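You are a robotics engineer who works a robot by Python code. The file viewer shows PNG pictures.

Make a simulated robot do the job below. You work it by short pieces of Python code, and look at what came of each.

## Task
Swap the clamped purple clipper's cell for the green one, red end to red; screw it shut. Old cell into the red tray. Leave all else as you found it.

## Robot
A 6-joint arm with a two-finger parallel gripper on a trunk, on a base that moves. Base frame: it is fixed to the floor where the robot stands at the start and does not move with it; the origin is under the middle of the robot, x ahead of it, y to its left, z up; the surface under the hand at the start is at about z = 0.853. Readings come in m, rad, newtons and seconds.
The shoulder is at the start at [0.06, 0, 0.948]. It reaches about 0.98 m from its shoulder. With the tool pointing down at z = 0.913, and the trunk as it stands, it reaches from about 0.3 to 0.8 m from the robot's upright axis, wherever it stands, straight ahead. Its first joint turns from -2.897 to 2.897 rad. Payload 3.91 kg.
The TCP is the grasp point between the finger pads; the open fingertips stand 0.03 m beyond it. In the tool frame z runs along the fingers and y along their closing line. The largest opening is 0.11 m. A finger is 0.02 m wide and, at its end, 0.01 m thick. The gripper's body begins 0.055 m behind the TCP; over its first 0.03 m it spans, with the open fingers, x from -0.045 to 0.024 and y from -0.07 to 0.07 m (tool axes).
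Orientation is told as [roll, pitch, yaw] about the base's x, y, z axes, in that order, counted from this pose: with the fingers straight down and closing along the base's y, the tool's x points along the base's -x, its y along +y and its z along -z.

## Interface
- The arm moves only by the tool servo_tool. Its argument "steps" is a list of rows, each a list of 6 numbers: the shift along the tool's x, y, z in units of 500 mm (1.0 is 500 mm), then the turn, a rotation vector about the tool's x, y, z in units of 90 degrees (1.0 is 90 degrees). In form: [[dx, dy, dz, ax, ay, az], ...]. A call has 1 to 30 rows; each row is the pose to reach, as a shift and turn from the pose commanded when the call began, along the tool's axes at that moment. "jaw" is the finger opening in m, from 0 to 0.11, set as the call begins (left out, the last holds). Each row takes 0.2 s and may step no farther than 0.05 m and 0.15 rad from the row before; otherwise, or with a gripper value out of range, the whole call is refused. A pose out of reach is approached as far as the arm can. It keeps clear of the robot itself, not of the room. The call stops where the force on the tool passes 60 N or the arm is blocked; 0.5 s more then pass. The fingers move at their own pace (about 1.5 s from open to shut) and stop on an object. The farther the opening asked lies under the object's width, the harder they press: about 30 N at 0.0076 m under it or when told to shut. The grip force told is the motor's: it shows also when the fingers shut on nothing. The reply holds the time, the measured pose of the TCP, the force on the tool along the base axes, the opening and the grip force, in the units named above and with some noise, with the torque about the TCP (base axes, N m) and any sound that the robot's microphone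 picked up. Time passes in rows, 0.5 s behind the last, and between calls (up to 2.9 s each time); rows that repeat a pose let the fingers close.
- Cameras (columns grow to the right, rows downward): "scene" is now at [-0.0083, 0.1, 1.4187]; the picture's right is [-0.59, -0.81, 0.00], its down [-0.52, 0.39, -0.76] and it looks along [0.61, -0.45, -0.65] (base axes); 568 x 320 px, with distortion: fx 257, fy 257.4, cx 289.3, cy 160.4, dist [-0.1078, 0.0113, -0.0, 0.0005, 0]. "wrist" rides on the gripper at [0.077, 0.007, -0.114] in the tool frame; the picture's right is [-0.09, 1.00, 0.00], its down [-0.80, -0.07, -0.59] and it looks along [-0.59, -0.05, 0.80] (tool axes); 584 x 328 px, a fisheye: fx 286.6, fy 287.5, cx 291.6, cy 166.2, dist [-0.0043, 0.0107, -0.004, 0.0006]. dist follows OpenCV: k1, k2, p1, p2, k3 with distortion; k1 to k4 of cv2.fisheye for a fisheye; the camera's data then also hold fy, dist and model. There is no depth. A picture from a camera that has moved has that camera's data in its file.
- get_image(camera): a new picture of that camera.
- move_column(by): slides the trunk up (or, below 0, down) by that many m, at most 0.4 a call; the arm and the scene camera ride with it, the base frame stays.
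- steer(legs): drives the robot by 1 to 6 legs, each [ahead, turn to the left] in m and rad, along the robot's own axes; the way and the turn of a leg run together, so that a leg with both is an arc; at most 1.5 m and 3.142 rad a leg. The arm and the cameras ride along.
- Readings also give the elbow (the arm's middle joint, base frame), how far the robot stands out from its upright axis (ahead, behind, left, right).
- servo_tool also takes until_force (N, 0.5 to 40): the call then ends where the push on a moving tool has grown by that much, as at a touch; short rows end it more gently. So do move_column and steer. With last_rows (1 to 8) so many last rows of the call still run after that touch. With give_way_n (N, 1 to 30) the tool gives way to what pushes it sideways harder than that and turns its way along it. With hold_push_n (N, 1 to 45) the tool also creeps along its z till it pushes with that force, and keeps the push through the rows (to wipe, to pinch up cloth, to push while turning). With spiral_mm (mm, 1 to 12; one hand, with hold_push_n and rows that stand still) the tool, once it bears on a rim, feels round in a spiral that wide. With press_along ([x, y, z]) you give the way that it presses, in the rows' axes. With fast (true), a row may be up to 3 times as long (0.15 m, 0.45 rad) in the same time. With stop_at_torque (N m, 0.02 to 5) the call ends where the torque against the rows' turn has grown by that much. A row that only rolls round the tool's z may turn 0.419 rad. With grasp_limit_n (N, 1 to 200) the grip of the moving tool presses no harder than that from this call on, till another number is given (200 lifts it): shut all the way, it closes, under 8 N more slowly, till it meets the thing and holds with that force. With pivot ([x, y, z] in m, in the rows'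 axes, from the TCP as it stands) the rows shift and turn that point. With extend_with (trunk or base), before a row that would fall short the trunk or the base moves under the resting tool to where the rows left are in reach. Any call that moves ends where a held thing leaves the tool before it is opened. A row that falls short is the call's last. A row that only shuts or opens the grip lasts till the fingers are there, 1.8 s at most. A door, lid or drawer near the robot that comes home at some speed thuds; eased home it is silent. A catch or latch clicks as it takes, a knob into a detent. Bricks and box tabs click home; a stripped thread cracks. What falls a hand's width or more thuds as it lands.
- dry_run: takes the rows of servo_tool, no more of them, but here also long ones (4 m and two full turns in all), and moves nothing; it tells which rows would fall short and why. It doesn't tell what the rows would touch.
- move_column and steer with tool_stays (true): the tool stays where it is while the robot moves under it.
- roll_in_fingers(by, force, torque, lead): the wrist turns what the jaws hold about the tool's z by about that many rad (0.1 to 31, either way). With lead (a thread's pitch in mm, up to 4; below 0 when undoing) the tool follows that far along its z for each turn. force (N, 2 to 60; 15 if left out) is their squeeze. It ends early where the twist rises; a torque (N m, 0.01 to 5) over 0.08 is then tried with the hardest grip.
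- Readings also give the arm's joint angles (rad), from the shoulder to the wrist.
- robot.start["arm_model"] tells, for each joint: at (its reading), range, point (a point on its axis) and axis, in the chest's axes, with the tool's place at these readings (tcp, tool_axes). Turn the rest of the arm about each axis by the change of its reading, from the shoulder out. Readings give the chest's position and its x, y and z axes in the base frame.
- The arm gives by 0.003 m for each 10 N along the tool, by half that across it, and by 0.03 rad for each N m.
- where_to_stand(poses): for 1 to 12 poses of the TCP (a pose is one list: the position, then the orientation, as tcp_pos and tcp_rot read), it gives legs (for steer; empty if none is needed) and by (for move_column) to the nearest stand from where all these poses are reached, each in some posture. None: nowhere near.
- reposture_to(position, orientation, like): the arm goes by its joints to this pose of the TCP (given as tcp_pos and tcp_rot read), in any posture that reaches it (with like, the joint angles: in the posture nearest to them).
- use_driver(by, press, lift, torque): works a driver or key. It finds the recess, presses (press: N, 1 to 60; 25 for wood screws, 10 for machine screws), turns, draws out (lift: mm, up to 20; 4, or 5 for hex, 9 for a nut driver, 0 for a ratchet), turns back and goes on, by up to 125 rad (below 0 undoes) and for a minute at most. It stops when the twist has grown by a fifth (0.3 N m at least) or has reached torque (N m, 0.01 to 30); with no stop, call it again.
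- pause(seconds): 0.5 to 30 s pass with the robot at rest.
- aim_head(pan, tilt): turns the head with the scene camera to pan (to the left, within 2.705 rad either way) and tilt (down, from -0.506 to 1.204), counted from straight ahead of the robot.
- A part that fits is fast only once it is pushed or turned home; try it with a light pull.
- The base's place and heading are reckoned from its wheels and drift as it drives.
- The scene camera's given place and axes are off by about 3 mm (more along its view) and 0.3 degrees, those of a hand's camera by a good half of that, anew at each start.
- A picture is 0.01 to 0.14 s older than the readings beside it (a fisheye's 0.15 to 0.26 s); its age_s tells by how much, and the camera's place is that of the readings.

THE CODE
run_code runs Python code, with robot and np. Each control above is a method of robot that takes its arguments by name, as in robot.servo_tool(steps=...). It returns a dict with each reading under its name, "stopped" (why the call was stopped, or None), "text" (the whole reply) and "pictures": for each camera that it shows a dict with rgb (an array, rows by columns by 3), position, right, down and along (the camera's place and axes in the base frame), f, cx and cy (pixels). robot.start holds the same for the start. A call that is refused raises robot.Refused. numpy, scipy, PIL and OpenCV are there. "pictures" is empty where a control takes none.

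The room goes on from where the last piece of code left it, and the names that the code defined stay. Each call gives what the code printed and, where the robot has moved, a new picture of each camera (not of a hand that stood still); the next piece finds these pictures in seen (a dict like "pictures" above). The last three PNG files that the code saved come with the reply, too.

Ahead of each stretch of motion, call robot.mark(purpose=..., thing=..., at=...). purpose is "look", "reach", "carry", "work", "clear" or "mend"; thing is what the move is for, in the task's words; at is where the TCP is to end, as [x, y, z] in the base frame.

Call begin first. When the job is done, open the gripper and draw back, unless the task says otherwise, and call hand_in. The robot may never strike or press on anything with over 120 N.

Request:
begin()

```text
The code runs in /workdir/runs/start0.
clock: 0.0
tcp_pos: [0.397, 0.0538, 1.1055]
tcp_rot: [-0.001, 0.0, 0.001]
ft_force: [-0.1, 0.7, 0.1]
torque: [-0.02, 0.02, -0.02]
opening: 0.1101
grip_force: 0.1
joint angles: [-0.159, -0.166, 0.0, 1.944, 0.0, 1.363, 0.159]
elbow: [0.0344, -0.0038, 1.3527]
trunk travel left (down, up): [-0.373, 0.237]
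robot x, y, heading: [-0.0009, 0.0008, -0.0]
stands out: [0.442, 0.26, 0.263, 0.263]
chest position: [0.0001, -0.0009, 0.9486]
chest axes: [[1.0, 0.0, 0.0], [0.0, 1.0, 0.0], [0.0, 0.0, 1.0]]
head pan, tilt: [-0.634, 0.709]
at 0 s; pictures: scene, wrist
```

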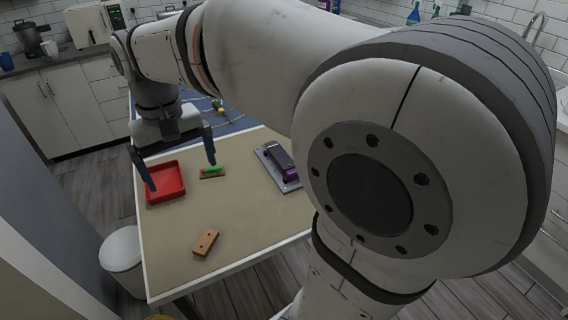

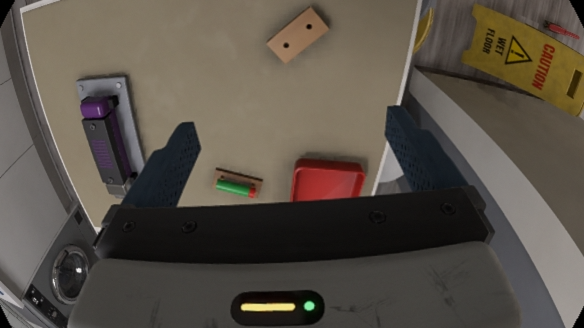

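```python
import numpy as np, cv2
from PIL import Image
print(robot.start.keys())
for k,v in robot.start.items():
    if k not in ('pictures','text'): print(k, v)
for c,p in robot.start['pictures'].items():
    print(c, {k:(v if k!='rgb' else v.shape) for k,v in p.items()})
def save(p,name,s=3,box=None):
    im=p['rgb'] if isinstance(p,dict) else p
    if box: im=im[box[1]:box[3],box[0]:box[2]]
    im=cv2.resize(np.ascontiguousarray(im),None,fx=s,fy=s,interpolation=cv2.INTER_CUBIC)
    Image.fromarray(im).save(name)
save(robot.start['pictures']['scene'],'a.png')
save(robot.start['pictures']['wrist'],'b.png')
print([m for m in dir(robot) if not m.startswith('_')])
```

```text
dict_keys(['stopped', 'text', 'clock', 'tcp_pos', 'tcp_rot', 'ft_force', 'torque', 'opening', 'grip_force', 'joint angles', 'elbow', 'trunk travel left (down, up)', 'robot x, y, heading', 'stands out', 'chest position', 'chest axes', 'head pan, tilt', 'pictures', 'arm_model'])
stopped None
clock 0.0
tcp_pos [0.397, 0.0538, 1.1055]
tcp_rot [-0.001, 0.0, 0.001]
ft_force [-0.1, 0.7, 0.1]
torque [-0.02, 0.02, -0.02]
opening 0.1101
grip_force 0.1
joint angles [-0.159, -0.166, 0.0, 1.944, 0.0, 1.363, 0.159]
elbow [0.0344, -0.0038, 1.3527]
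trunk travel left (down, up) [-0.373, 0.237]
robot x, y, heading [-0.0009, 0.0008, -0.0]
stands out [0.442, 0.26, 0.263, 0.263]
chest position [0.0001, -0.0009, 0.9486]
chest axes [[1.0, 0.0, 0.0], [0.0, 1.0, 0.0], [0.0, 0.0, 1.0]]
head pan, tilt [-0.634, 0.709]
arm_model {'at': [-0.15935, -0.16563, 0.0, 1.9443, 0.0, 1.3631, 0.15952], 'range': [[-2.86234, 2.86234], [-1.46608, 2.05949], [0.0, 0.0], [0.03491, 2.56563], [-2.86234, 2.86234], [-2.00713, 2.00713], [-3.00197, 3.00197]], 'point': [[0.06, 0.0, -0.1598], [0.06, 0.0, 0.0002], [0.0404, -0.0032, 0.1185], [0.0316, -0.0046, 0.4009], [0.1537, 0.015, 0.4135], [0.3968, 0.0541, 0.3616], [0.3968, 0.0541, 0.2916]], 'axis': [[0.0, 0.0, -1.0], [-0.1587, 0.9873, 0.0], [0.0, 0.0, 0.0], [-0.1587, 0.9873, 0.0], [0.9661, 0.1553, -0.2063], [-0.1587, 0.9873, 0.0], [0.0, -0.0001, -1.0]], 'slides': [False, False, False, False, False, False, False], 'tcp': [0.3968, 0.0541, 0.1566], 'tool_axes': [[-1.0, 0.0001, 0.0], [0.0001, 1.0, -0.0001], [0.0, -0.0001, -1.0]]}
scene {'position': array([-0.0083,  0.1   ,  1.4187]), 'right': array([-0.5924, -0.8056,  0.    ]), 'down': array([-0.5243,  0.3855, -0.7593]), 'along': array([ 0.6117, -0.4498, -0.6508]), 'f': 257.0, 'cx': 289.3, 'cy': 160.4, 'fy': 257.4, 'dist': array([-0.1078,  0.0113, -0.    ,  0.0005,  0.    ]), 'model': 'radial', 'age_s': 0.042, 'rgb': (320, 568, 3)}
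wrist {'position': array([0.3181, 0.0593, 1.2197]), 'right': array([ 0.0878,  0.9961, -0.0013]), 'down': array([ 0.8009, -0.0698,  0.5946]), 'along': array([ 0.5922, -0.0532, -0.804 ]), 'f': 286.6, 'cx': 291.6, 'cy': 166.2, 'fy': 287.5, 'dist': array([-0.0043,  0.0107, -0.004 ,  0.0006]), 'model': 'fisheye', 'age_s': 0.216, 'rgb': (328, 584, 3)}
['Refused', 'start']
at 0 s; pictures: a.png, b.png
```

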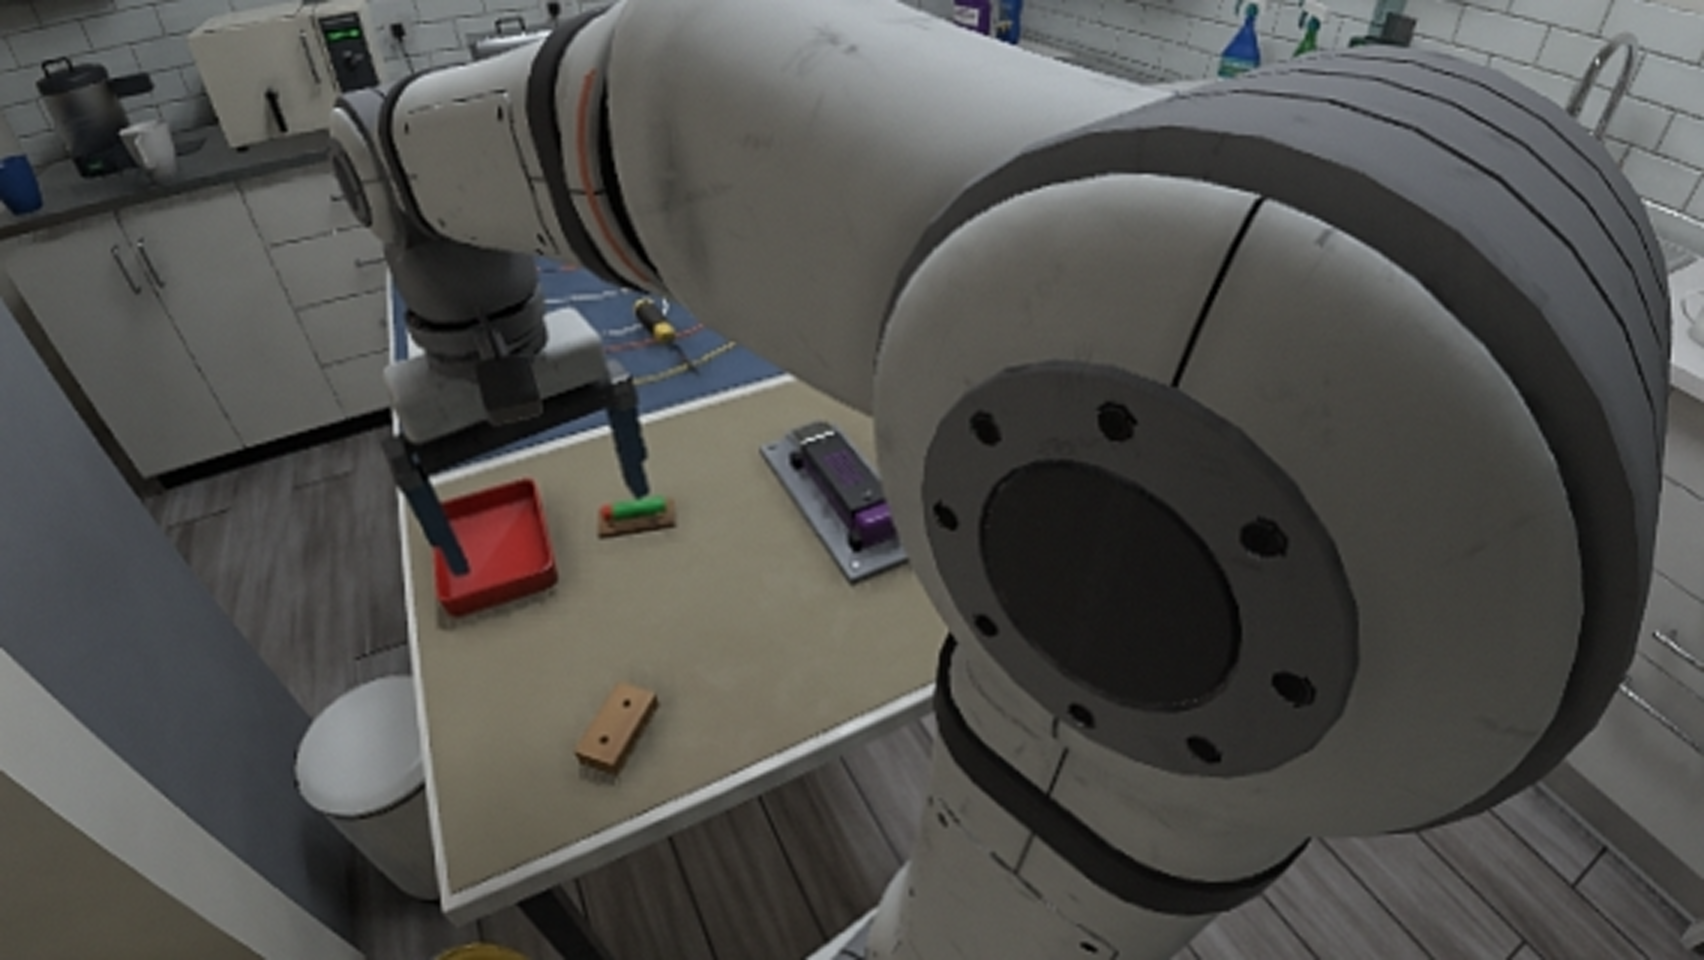

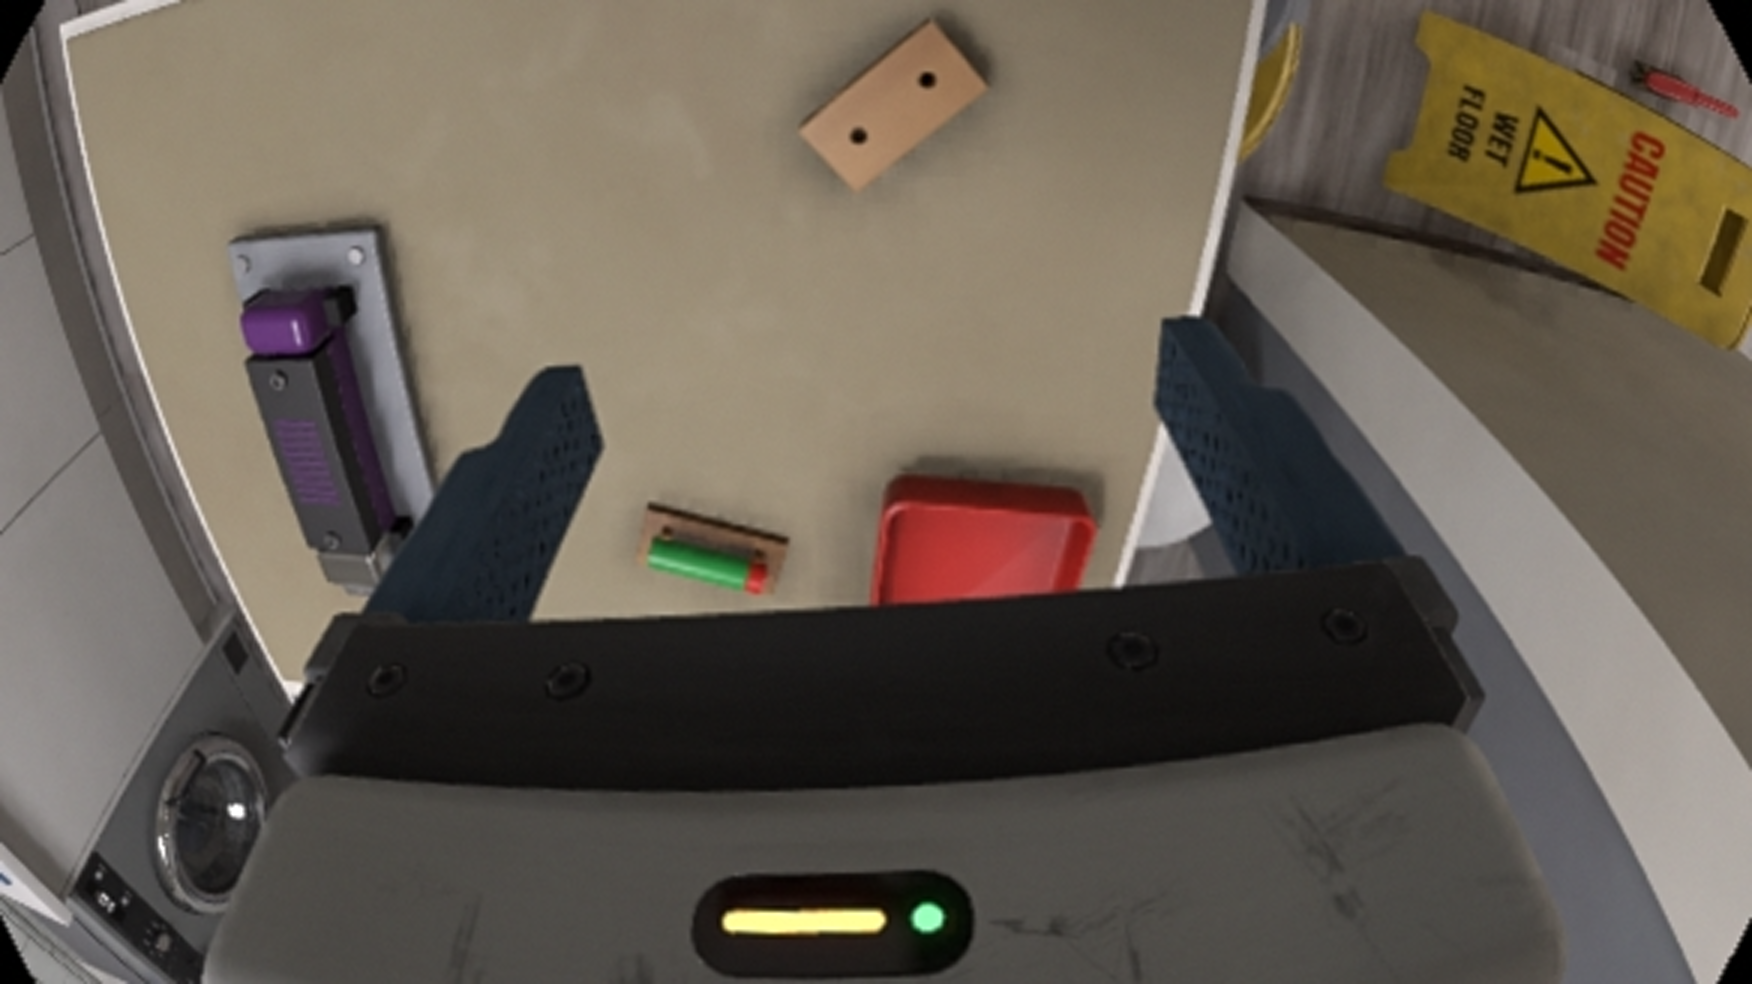

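```python
def ray(p,u,v):
    K=np.array([[p['f'],0,p['cx']],[0,p.get('fy',p['f']),p['cy']],[0,0,1.]])
    pt=np.array([[[u,v]]],float)
    if p.get('model')=='fisheye':
        n=cv2.fisheye.undistortPoints(pt,K,np.array(p['dist'],float).reshape(4,1))[0,0]
    else:
        n=cv2.undistortPointsIter(pt,K,np.array(p['dist'],float),None,None,(3,100,1e-9))[0,0]
    d=n[0]*np.array(p['right'])+n[1]*np.array(p['down'])+np.array(p['along'])
    return np.array(p['position']),d/np.linalg.norm(d)
def onz(p,u,v,z):
    o,d=ray(p,u,v); return o+d*(z-o[2])/d[2]
def proj(p,X):
    X=np.atleast_2d(np.array(X,float))-np.array(p['position'])
    C=np.stack([X@np.array(p['right']),X@np.array(p['down']),X@np.array(p['along'])],1)
    K=np.array([[p['f'],0,p['cx']],[0,p.get('fy',p['f']),p['cy']],[0,0,1.]])
    if p.get('model')=='fisheye':
        r=np.hypot(C[:,0],C[:,1]); th=np.arctan2(r,C[:,2]); k=p['dist']
        td=th*(1+k[0]*th**2+k[1]*th**4+k[2]*th**6+k[3]*th**8)
        s=td/np.maximum(r,1e-12)
        return np.stack([K[0,0]*C[:,0]*s+K[0,2],K[1,1]*C[:,1]*s+K[1,2]],1)
    return cv2.projectPoints(C.reshape(-1,1,3),np.zeros(3),np.zeros(3),K,np.array(p['dist'],float))[0].reshape(-1,2)
def tri(obs):
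    A=np.zeros((3,3));b=np.zeros(3);rs=[]
    for p,u,v in obs:
        o,d=ray(p,u,v);M=np.eye(3)-np.outer(d,d);A+=M;b+=M@o;rs.append((M,o))
    X=np.linalg.solve(A,b)
    return X,[round(float(np.linalg.norm(M@(X-o))),4) for M,o in rs]
np.set_printoptions(precision=4,suppress=True)
S0=robot.start['pictures']['scene'];W0=robot.start['pictures']['wrist']
def q(u,v,s=3): return ((u+.5)/s-.5,(v+.5)/s-.5)
for n,a,b in [('hole1',(627,703),(858,135)),('hole2',(603,740),(927,79)),('red',(606,512),(757,578)),('screw near',(866,494),(279,380)),('platecorner',(852,578),(377,230)),('bolt',(856,565),(356,256))]:
    print(n,tri([(S0,*q(*a)),(W0,*q(*b))]))
for n,a in [('corner near left',(447,895)),('far',(790,378)),('leftfar',(400,490)),('nearedge',(930,688))]:
    print(n,onz(S0,*q(*a),0.853))
for n,a in [('corner near right',(68,38)),('far right',(290,680))]:
    print(n,onz(W0,*q(*a),0.853))
r=robot.get_image(camera='wrist'); print(r.keys(), r['text'])
save(S0,'a.png',8,(110,80,320,220))
save(W0,'b.png',8,(60,60,200,220))
```

```text
hole1 (array([0.3909, 0.0483, 0.8813]), [0.0029, 0.0029])
hole2 (array([0.371 , 0.0774, 0.8794]), [0.0034, 0.0034])
red (array([ 0.5837, -0.0188,  0.9138]), [0.0028, 0.0028])
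screw near (array([ 0.4446, -0.2294,  0.9232]), [0.0004, 0.0004])
platecorner (array([ 0.3983, -0.1788,  0.8767]), [0.0006, 0.0006])
bolt (array([ 0.4063, -0.1899,  0.8821]), [0.0005, 0.0005])
corner near left [0.3349 0.2274 0.853 ]
far [ 0.7592 -0.3328  0.853 ]
leftfar [0.8353 0.1567 0.853 ]
nearedge [ 0.2719 -0.1717  0.853 ]
corner near right [ 0.2405 -0.3747  0.853 ]
far right [ 0.7245 -0.4433  0.853 ]
dict_keys(['stopped', 'text', 'taken', 'pictures']) taken
at 0 s; pictures: a.png, b.png
```

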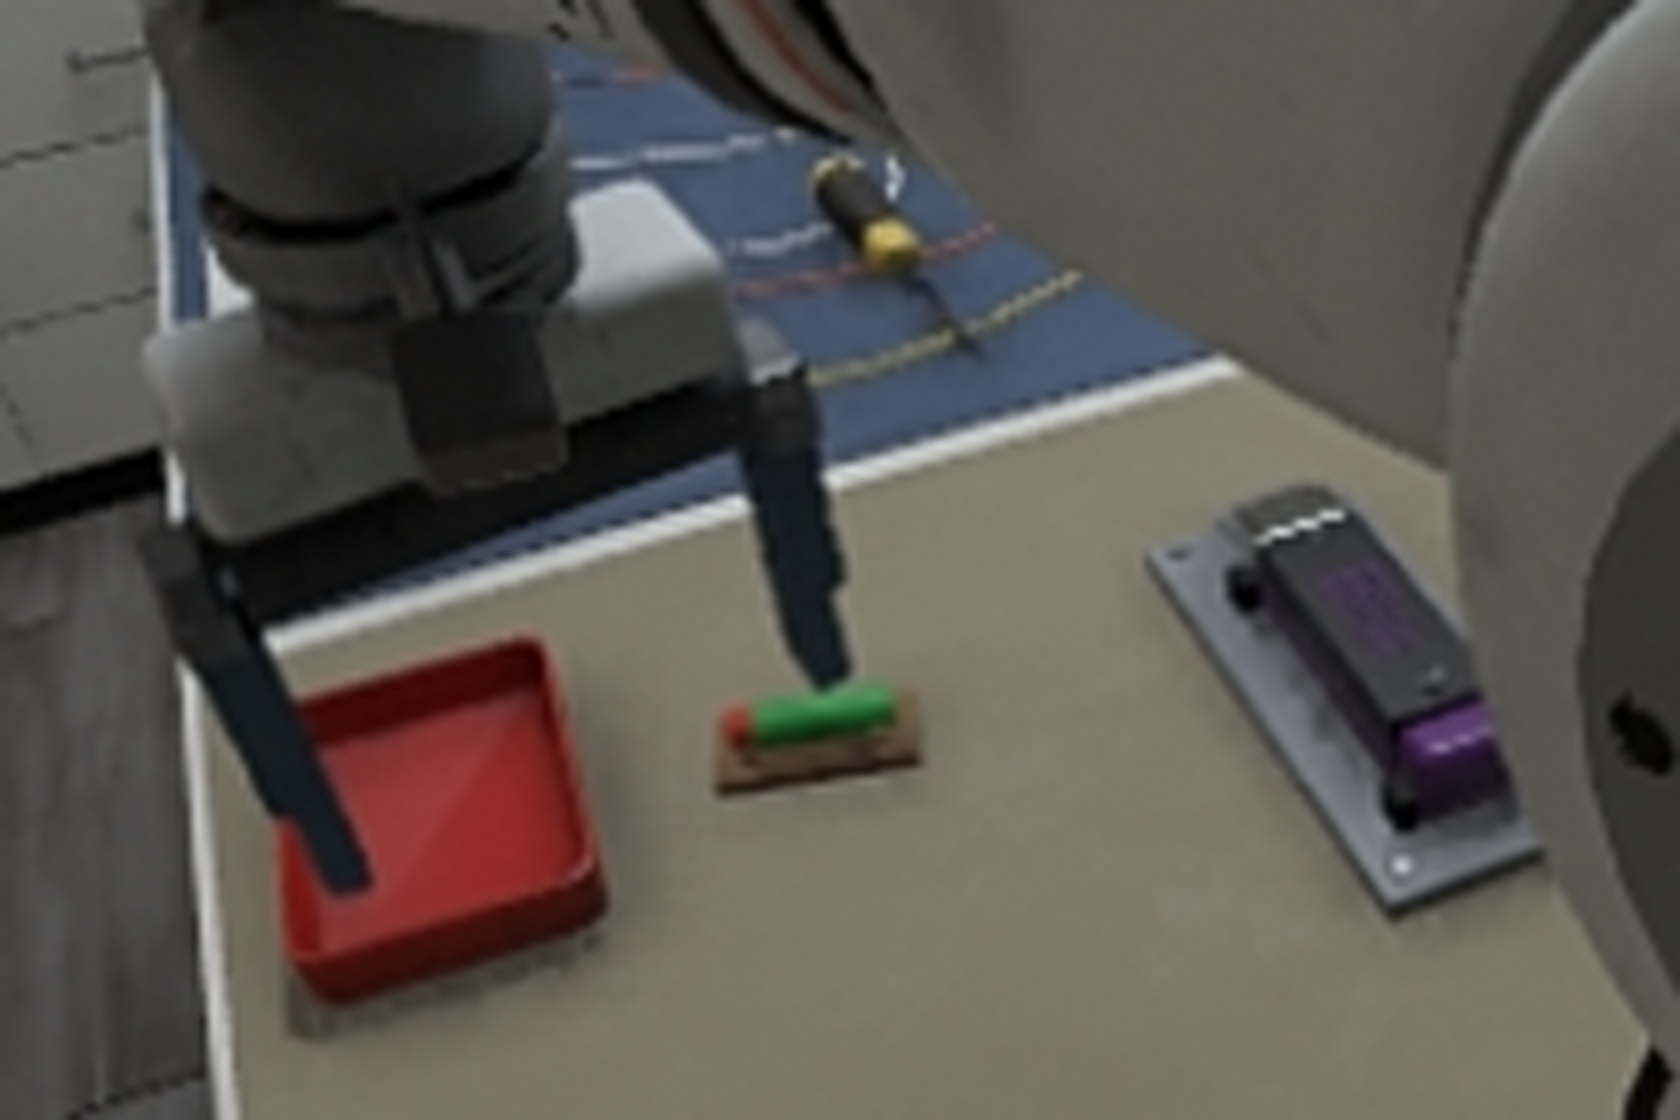

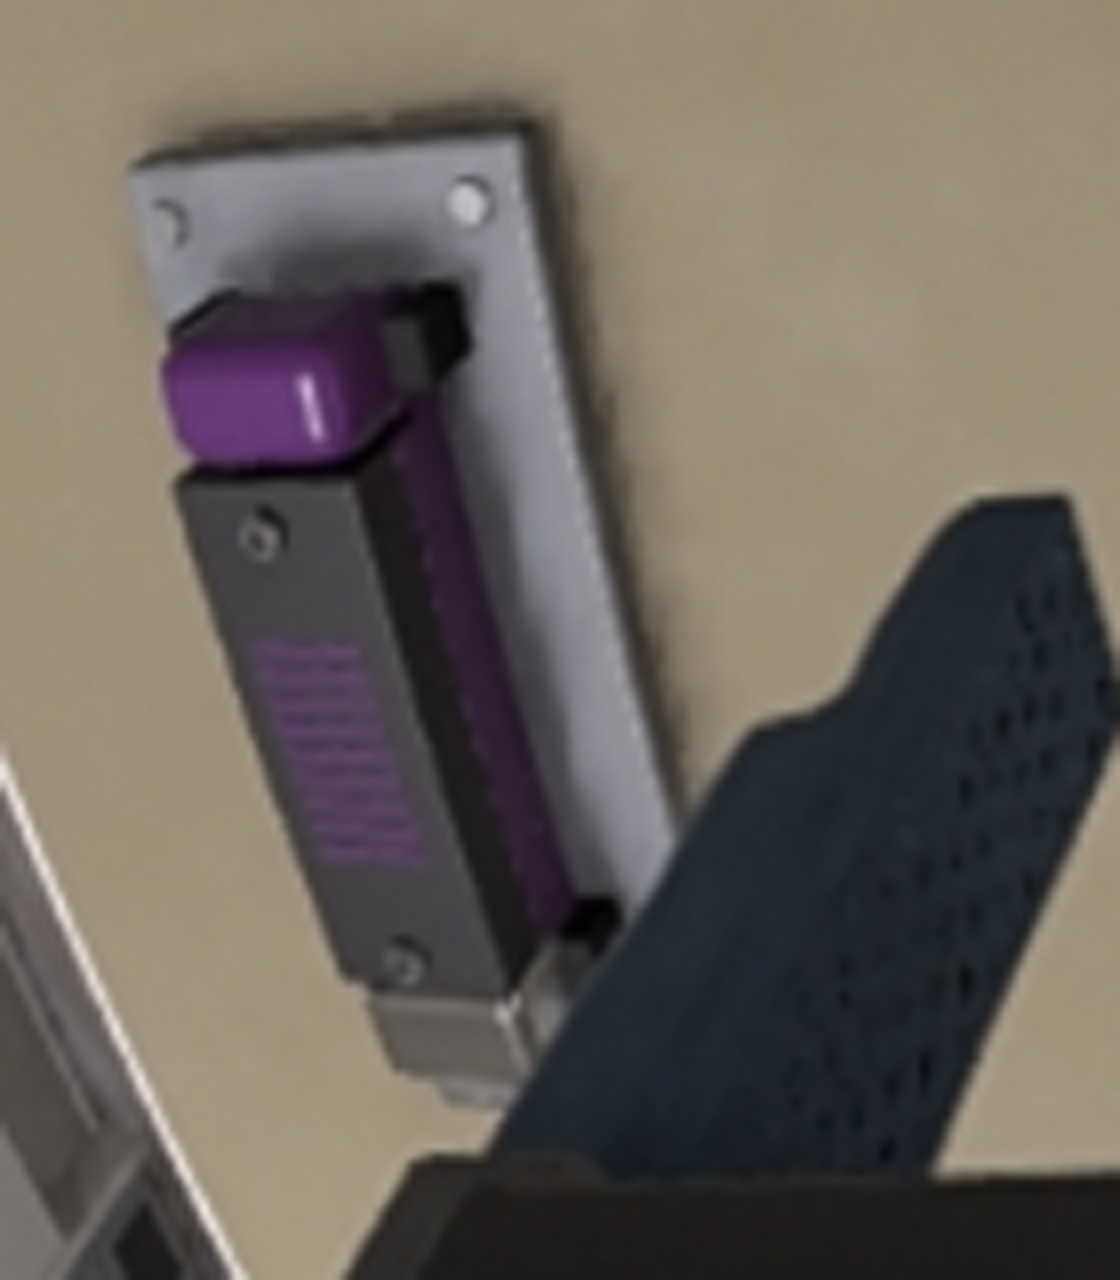

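```python
def ortho(p,x0,x1,y0,y1,z,res=0.001,img=None):
    xs=np.arange(x1,x0,-res);ys=np.arange(y1,y0,-res)
    X,Y=np.meshgrid(xs,ys,indexing='ij')
    P=np.stack([X.ravel(),Y.ravel(),np.full(X.size,z)],1)
    uv=proj(p,P).astype(np.float32).reshape(len(xs),len(ys),2)
    return cv2.remap(p['rgb'] if img is None else img,uv[...,0],uv[...,1],cv2.INTER_CUBIC)
a=ortho(S0,0.15,1.3,-0.6,0.3,0.865);b=ortho(W0,0.15,1.3,-0.6,0.3,0.865)
Image.fromarray(np.hstack([a,b])).save('a.png')
```

```text
at 0 s; pictures: a.png
```

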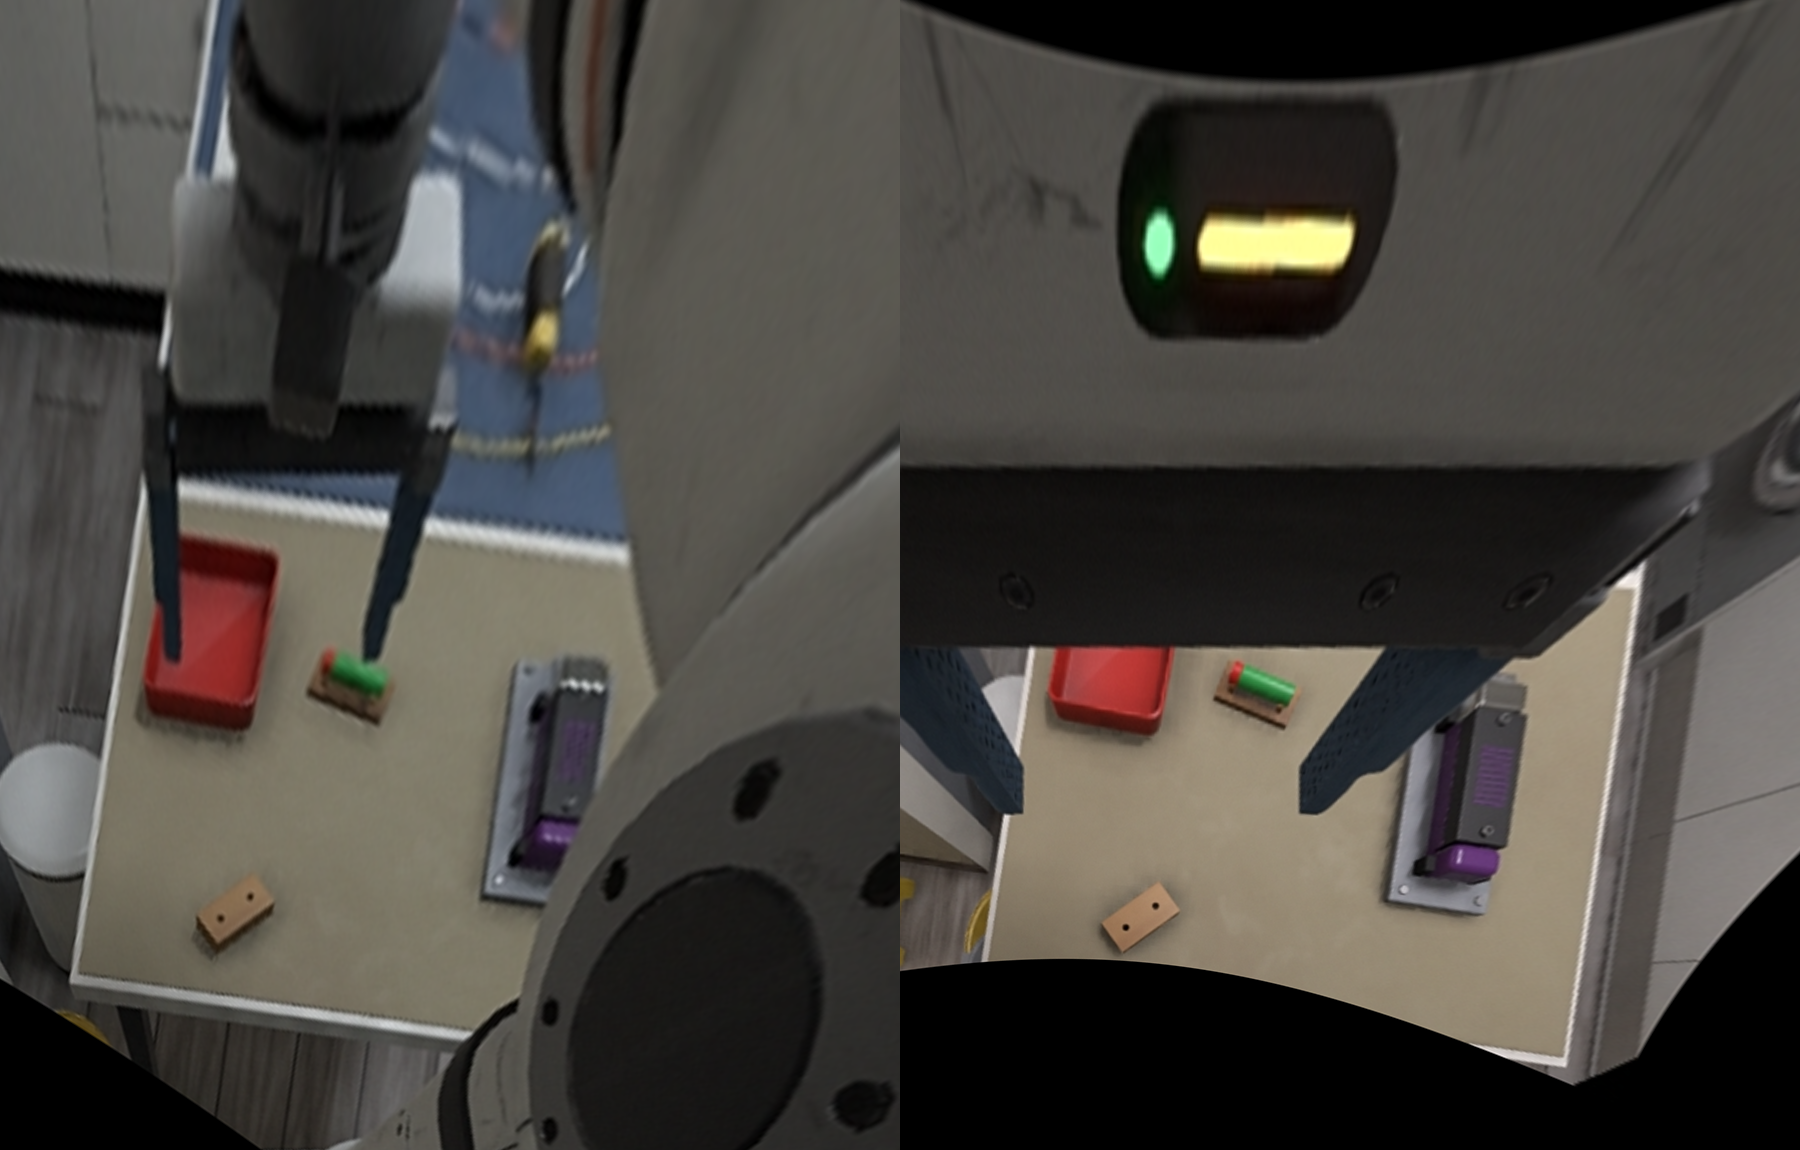

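```python
from scipy.spatial.transform import Rotation as Rot, Slerp
R0=np.diag([-1.,1,-1])
def Rof(rpy): return Rot.from_euler('xyz',rpy).as_matrix()@R0
def rpyof(R): return Rot.from_matrix(R@R0).as_euler('xyz')
last=robot.start
LOG=[]
def upd(r,show=True):
    global last
    if 'tcp_pos' in r: last=r
    LOG.append(r)
    if show: print(r['text'])
    return r
def cur(): return np.array(last['tcp_pos'],float),Rof(last['tcp_rot'])
def rows_for(poses,base=None):
    p0,Rc=base if base is not None else cur()
    return [list(Rc.T@(p-p0)/0.5)+list(Rot.from_matrix(Rc.T@R).as_rotvec()/(np.pi/2)) for p,R in poses]
def path(wps,v=0.04,w=0.13,blend=0.03,base=None,nmin=2):
    """wps: list of (pos,rpy); rounded corners, eased ends"""
    p0,Rc=base if base is not None else cur()
    P=[p0]+[np.array(a,float) for a,b in wps];Rs=[Rc]+[Rof(b) if np.ndim(b)==1 else b for a,b in wps]
    L=[max(np.linalg.norm(P[i+1]-P[i])/v,Rot.from_matrix(Rs[i].T@Rs[i+1]).magnitude()/w,1e-4) for i in range(len(wps))]
    S=np.r_[0,np.cumsum(L)];sl=Slerp(S,Rot.from_matrix(Rs));P=np.array(P)
    lin=lambda s: np.array([np.interp(s,S,P[:,k]) for k in range(3)])
    def at(s):
        for i in range(1,len(S)-1):
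            b=min(blend/v,L[i-1]/2,L[i]/2)
            if abs(s-S[i])<b:
                t=(s-S[i]+b)/(2*b);return (1-t)**2*lin(S[i]-b)+2*t*(1-t)*P[i]+t*t*lin(S[i]+b)
        return lin(s)
    T=S[-1];n=nmin
    while True:
        k=np.arange(n);sp=np.minimum(1,np.minimum((k+1)/2.5,(n-k)/3.))
        if sp.sum()>=T:break
        n+=1
    ss=np.minimum(np.cumsum(sp)/sp.sum()*T,T)
    return [(at(s),sl(s).as_matrix()) for s in ss]
def go(wps,v=0.04,w=0.13,blend=0.03,hold=0,show=True,base=None,nmin=2,**kw):
    ps=path(wps,v,w,blend,base,nmin);ps+= [ps[-1]]*hold
    assert len(ps)<=30,len(ps)
    return upd(robot.servo_tool(steps=[[float(x) for x in r] for r in rows_for(ps,base)],**kw),show)
def dry(wps):
    print(robot.dry_run(steps=[[float(x) for x in r] for r in rows_for([(np.array(a),Rof(b)) for a,b in wps])])['text'])
def snap(cam,n=6):
    ps=[robot.get_image(camera=cam)['pictures'][cam] for i in range(n)]
    p=dict(ps[-1]);p['f32']=np.mean([x['rgb'].astype(np.float32) for x in ps],0);p['rgb']=np.clip(p['f32']+.5,0,255).astype(np.uint8)
    for k in ('position','right','down','along'): p[k]=np.mean([x[k] for x in ps],0)
    return p
W0=snap('wrist');S0=snap('scene')
tgt=[0.53,-0.24,1.01]
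robot.mark(purpose='look',thing="the purple clipper's screws",at=tgt)
r=go([(tgt,[0,0,-0.13])])
print(r['pictures'].keys())
W1=snap('wrist');S1=snap('scene')
save(S1,'a.png');save(W1,'b.png')
```

```text
clock: 2.7
tcp_pos: [0.5297, -0.2401, 1.0091]
tcp_rot: [0.007, 0.002, -0.13]
ft_force: [-0.2, -0.3, -0.3]
torque: [0.03, 0.0, 0.01]
opening: 0.1101
grip_force: 0.0
joint angles: [0.473, 0.342, 0.0, 1.597, 0.007, 1.208, -0.344]
elbow: [0.2124, -0.0764, 1.3147]
joints allow a turn about the tool's z of: [3.316, -2.618]
trunk travel left (down, up): [-0.373, 0.237]
robot x, y, heading: [-0.0009, 0.0008, -0.0]
stands out: [0.583, 0.26, 0.263, 0.311]
chest position: [0.0001, -0.0008, 0.9486]
chest axes: [[1.0, 0.0, 0.0], [0.0, 1.0, -0.0001], [0.0, 0.0001, 1.0]]
head pan, tilt: [-0.634, 0.709]
dict_keys([])
at 3 s; pictures: scene, wrist, a.png, b.png
```

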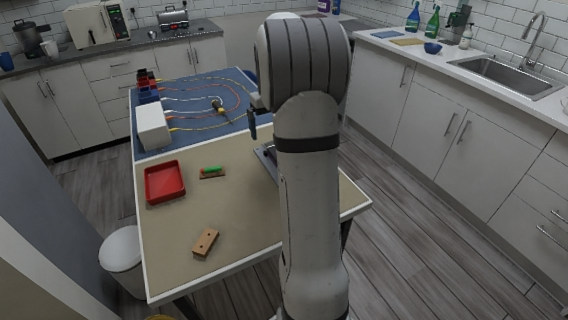

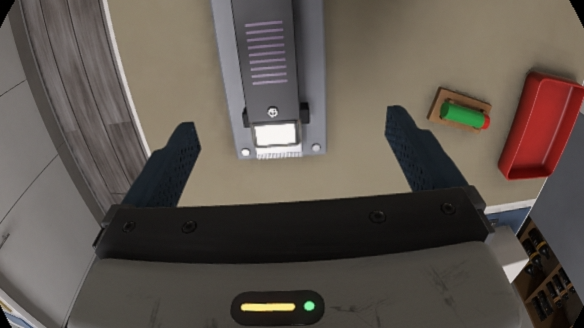

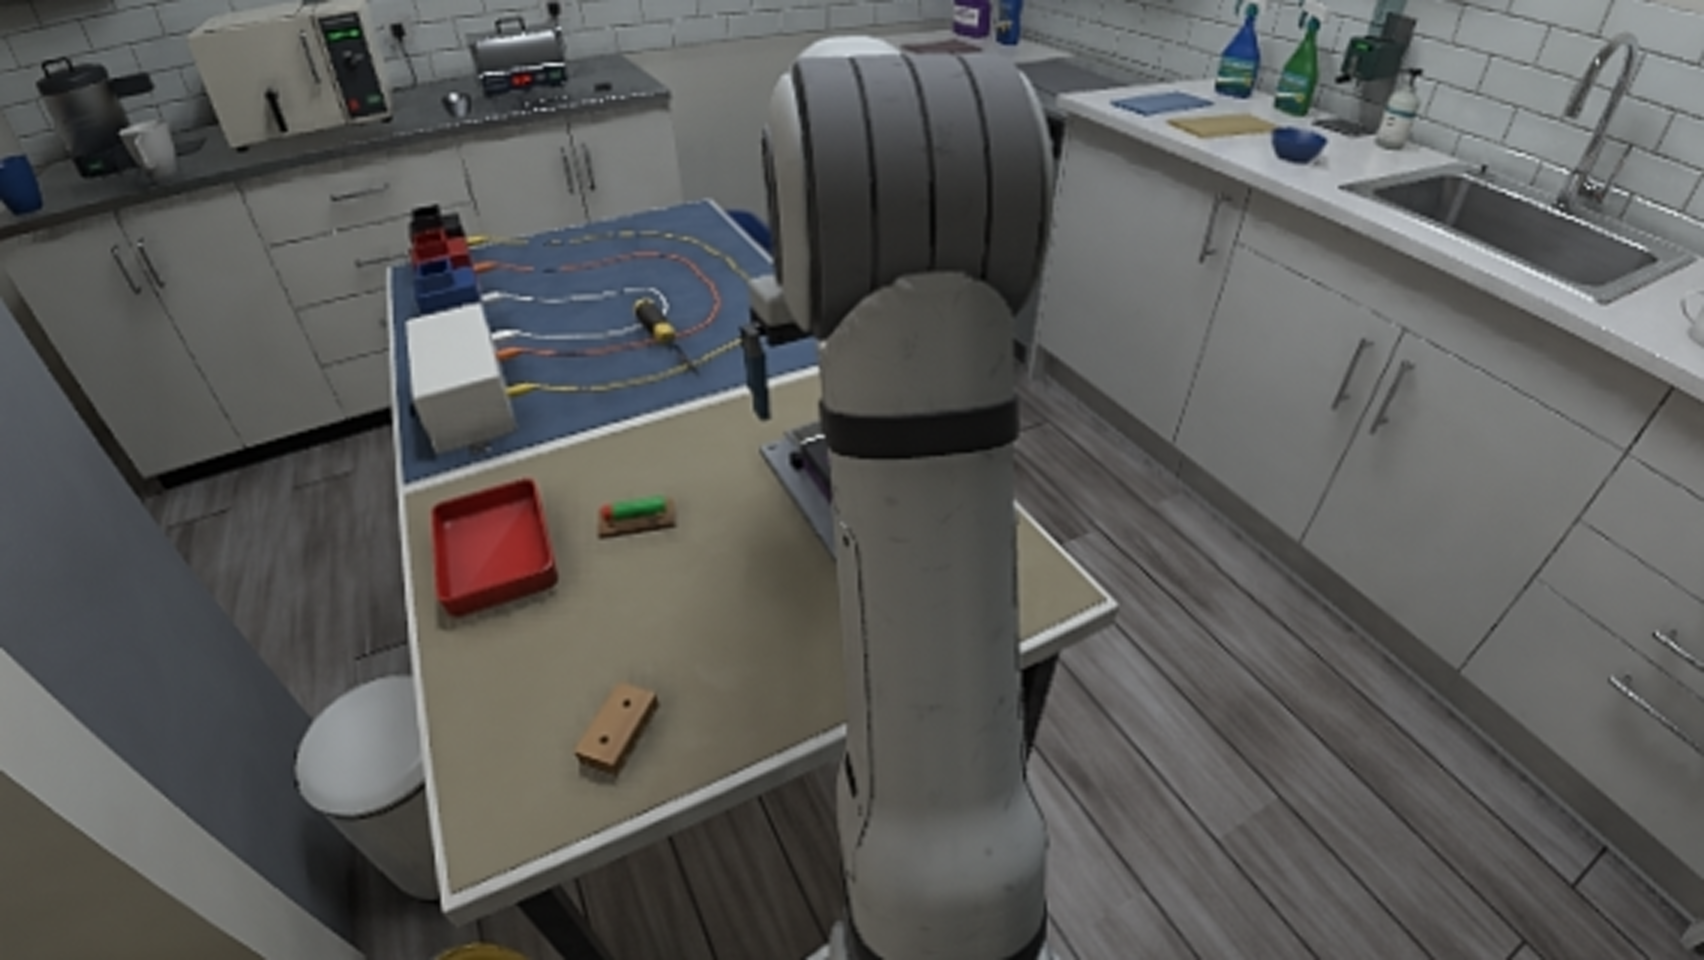

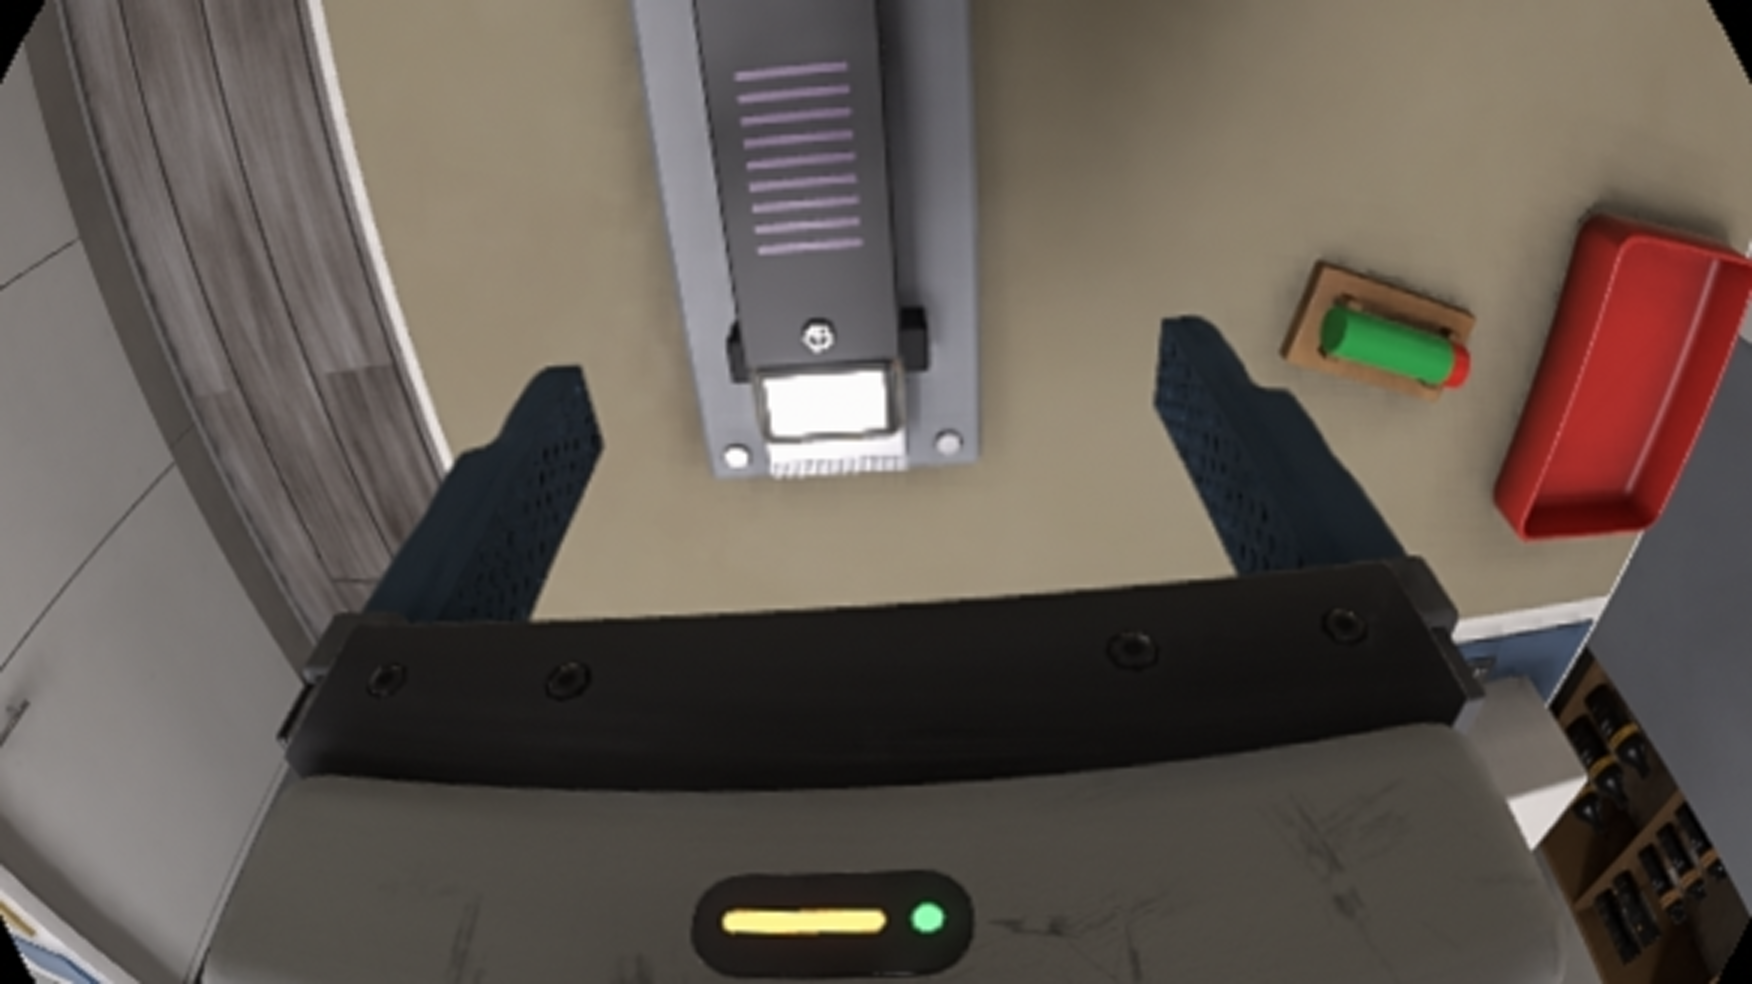

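```python
robot.mark(purpose='look',thing='the screwdriver',at=last['tcp_pos'])
upd(robot.aim_head(pan=-2.2,tilt=0.55),False)
S2=snap('scene',3);save(S2,'a.png')
a=ortho(S1,0.15,1.3,-0.6,0.3,0.865);b=ortho(W1,0.15,1.3,-0.6,0.3,0.865)
Image.fromarray(np.hstack([a,b])).save('b.png')
save(W1,'c.png',12,(230,70,320,165))
```

```text
at 5 s; pictures: scene, wrist, a.png, b.png, c.png
```

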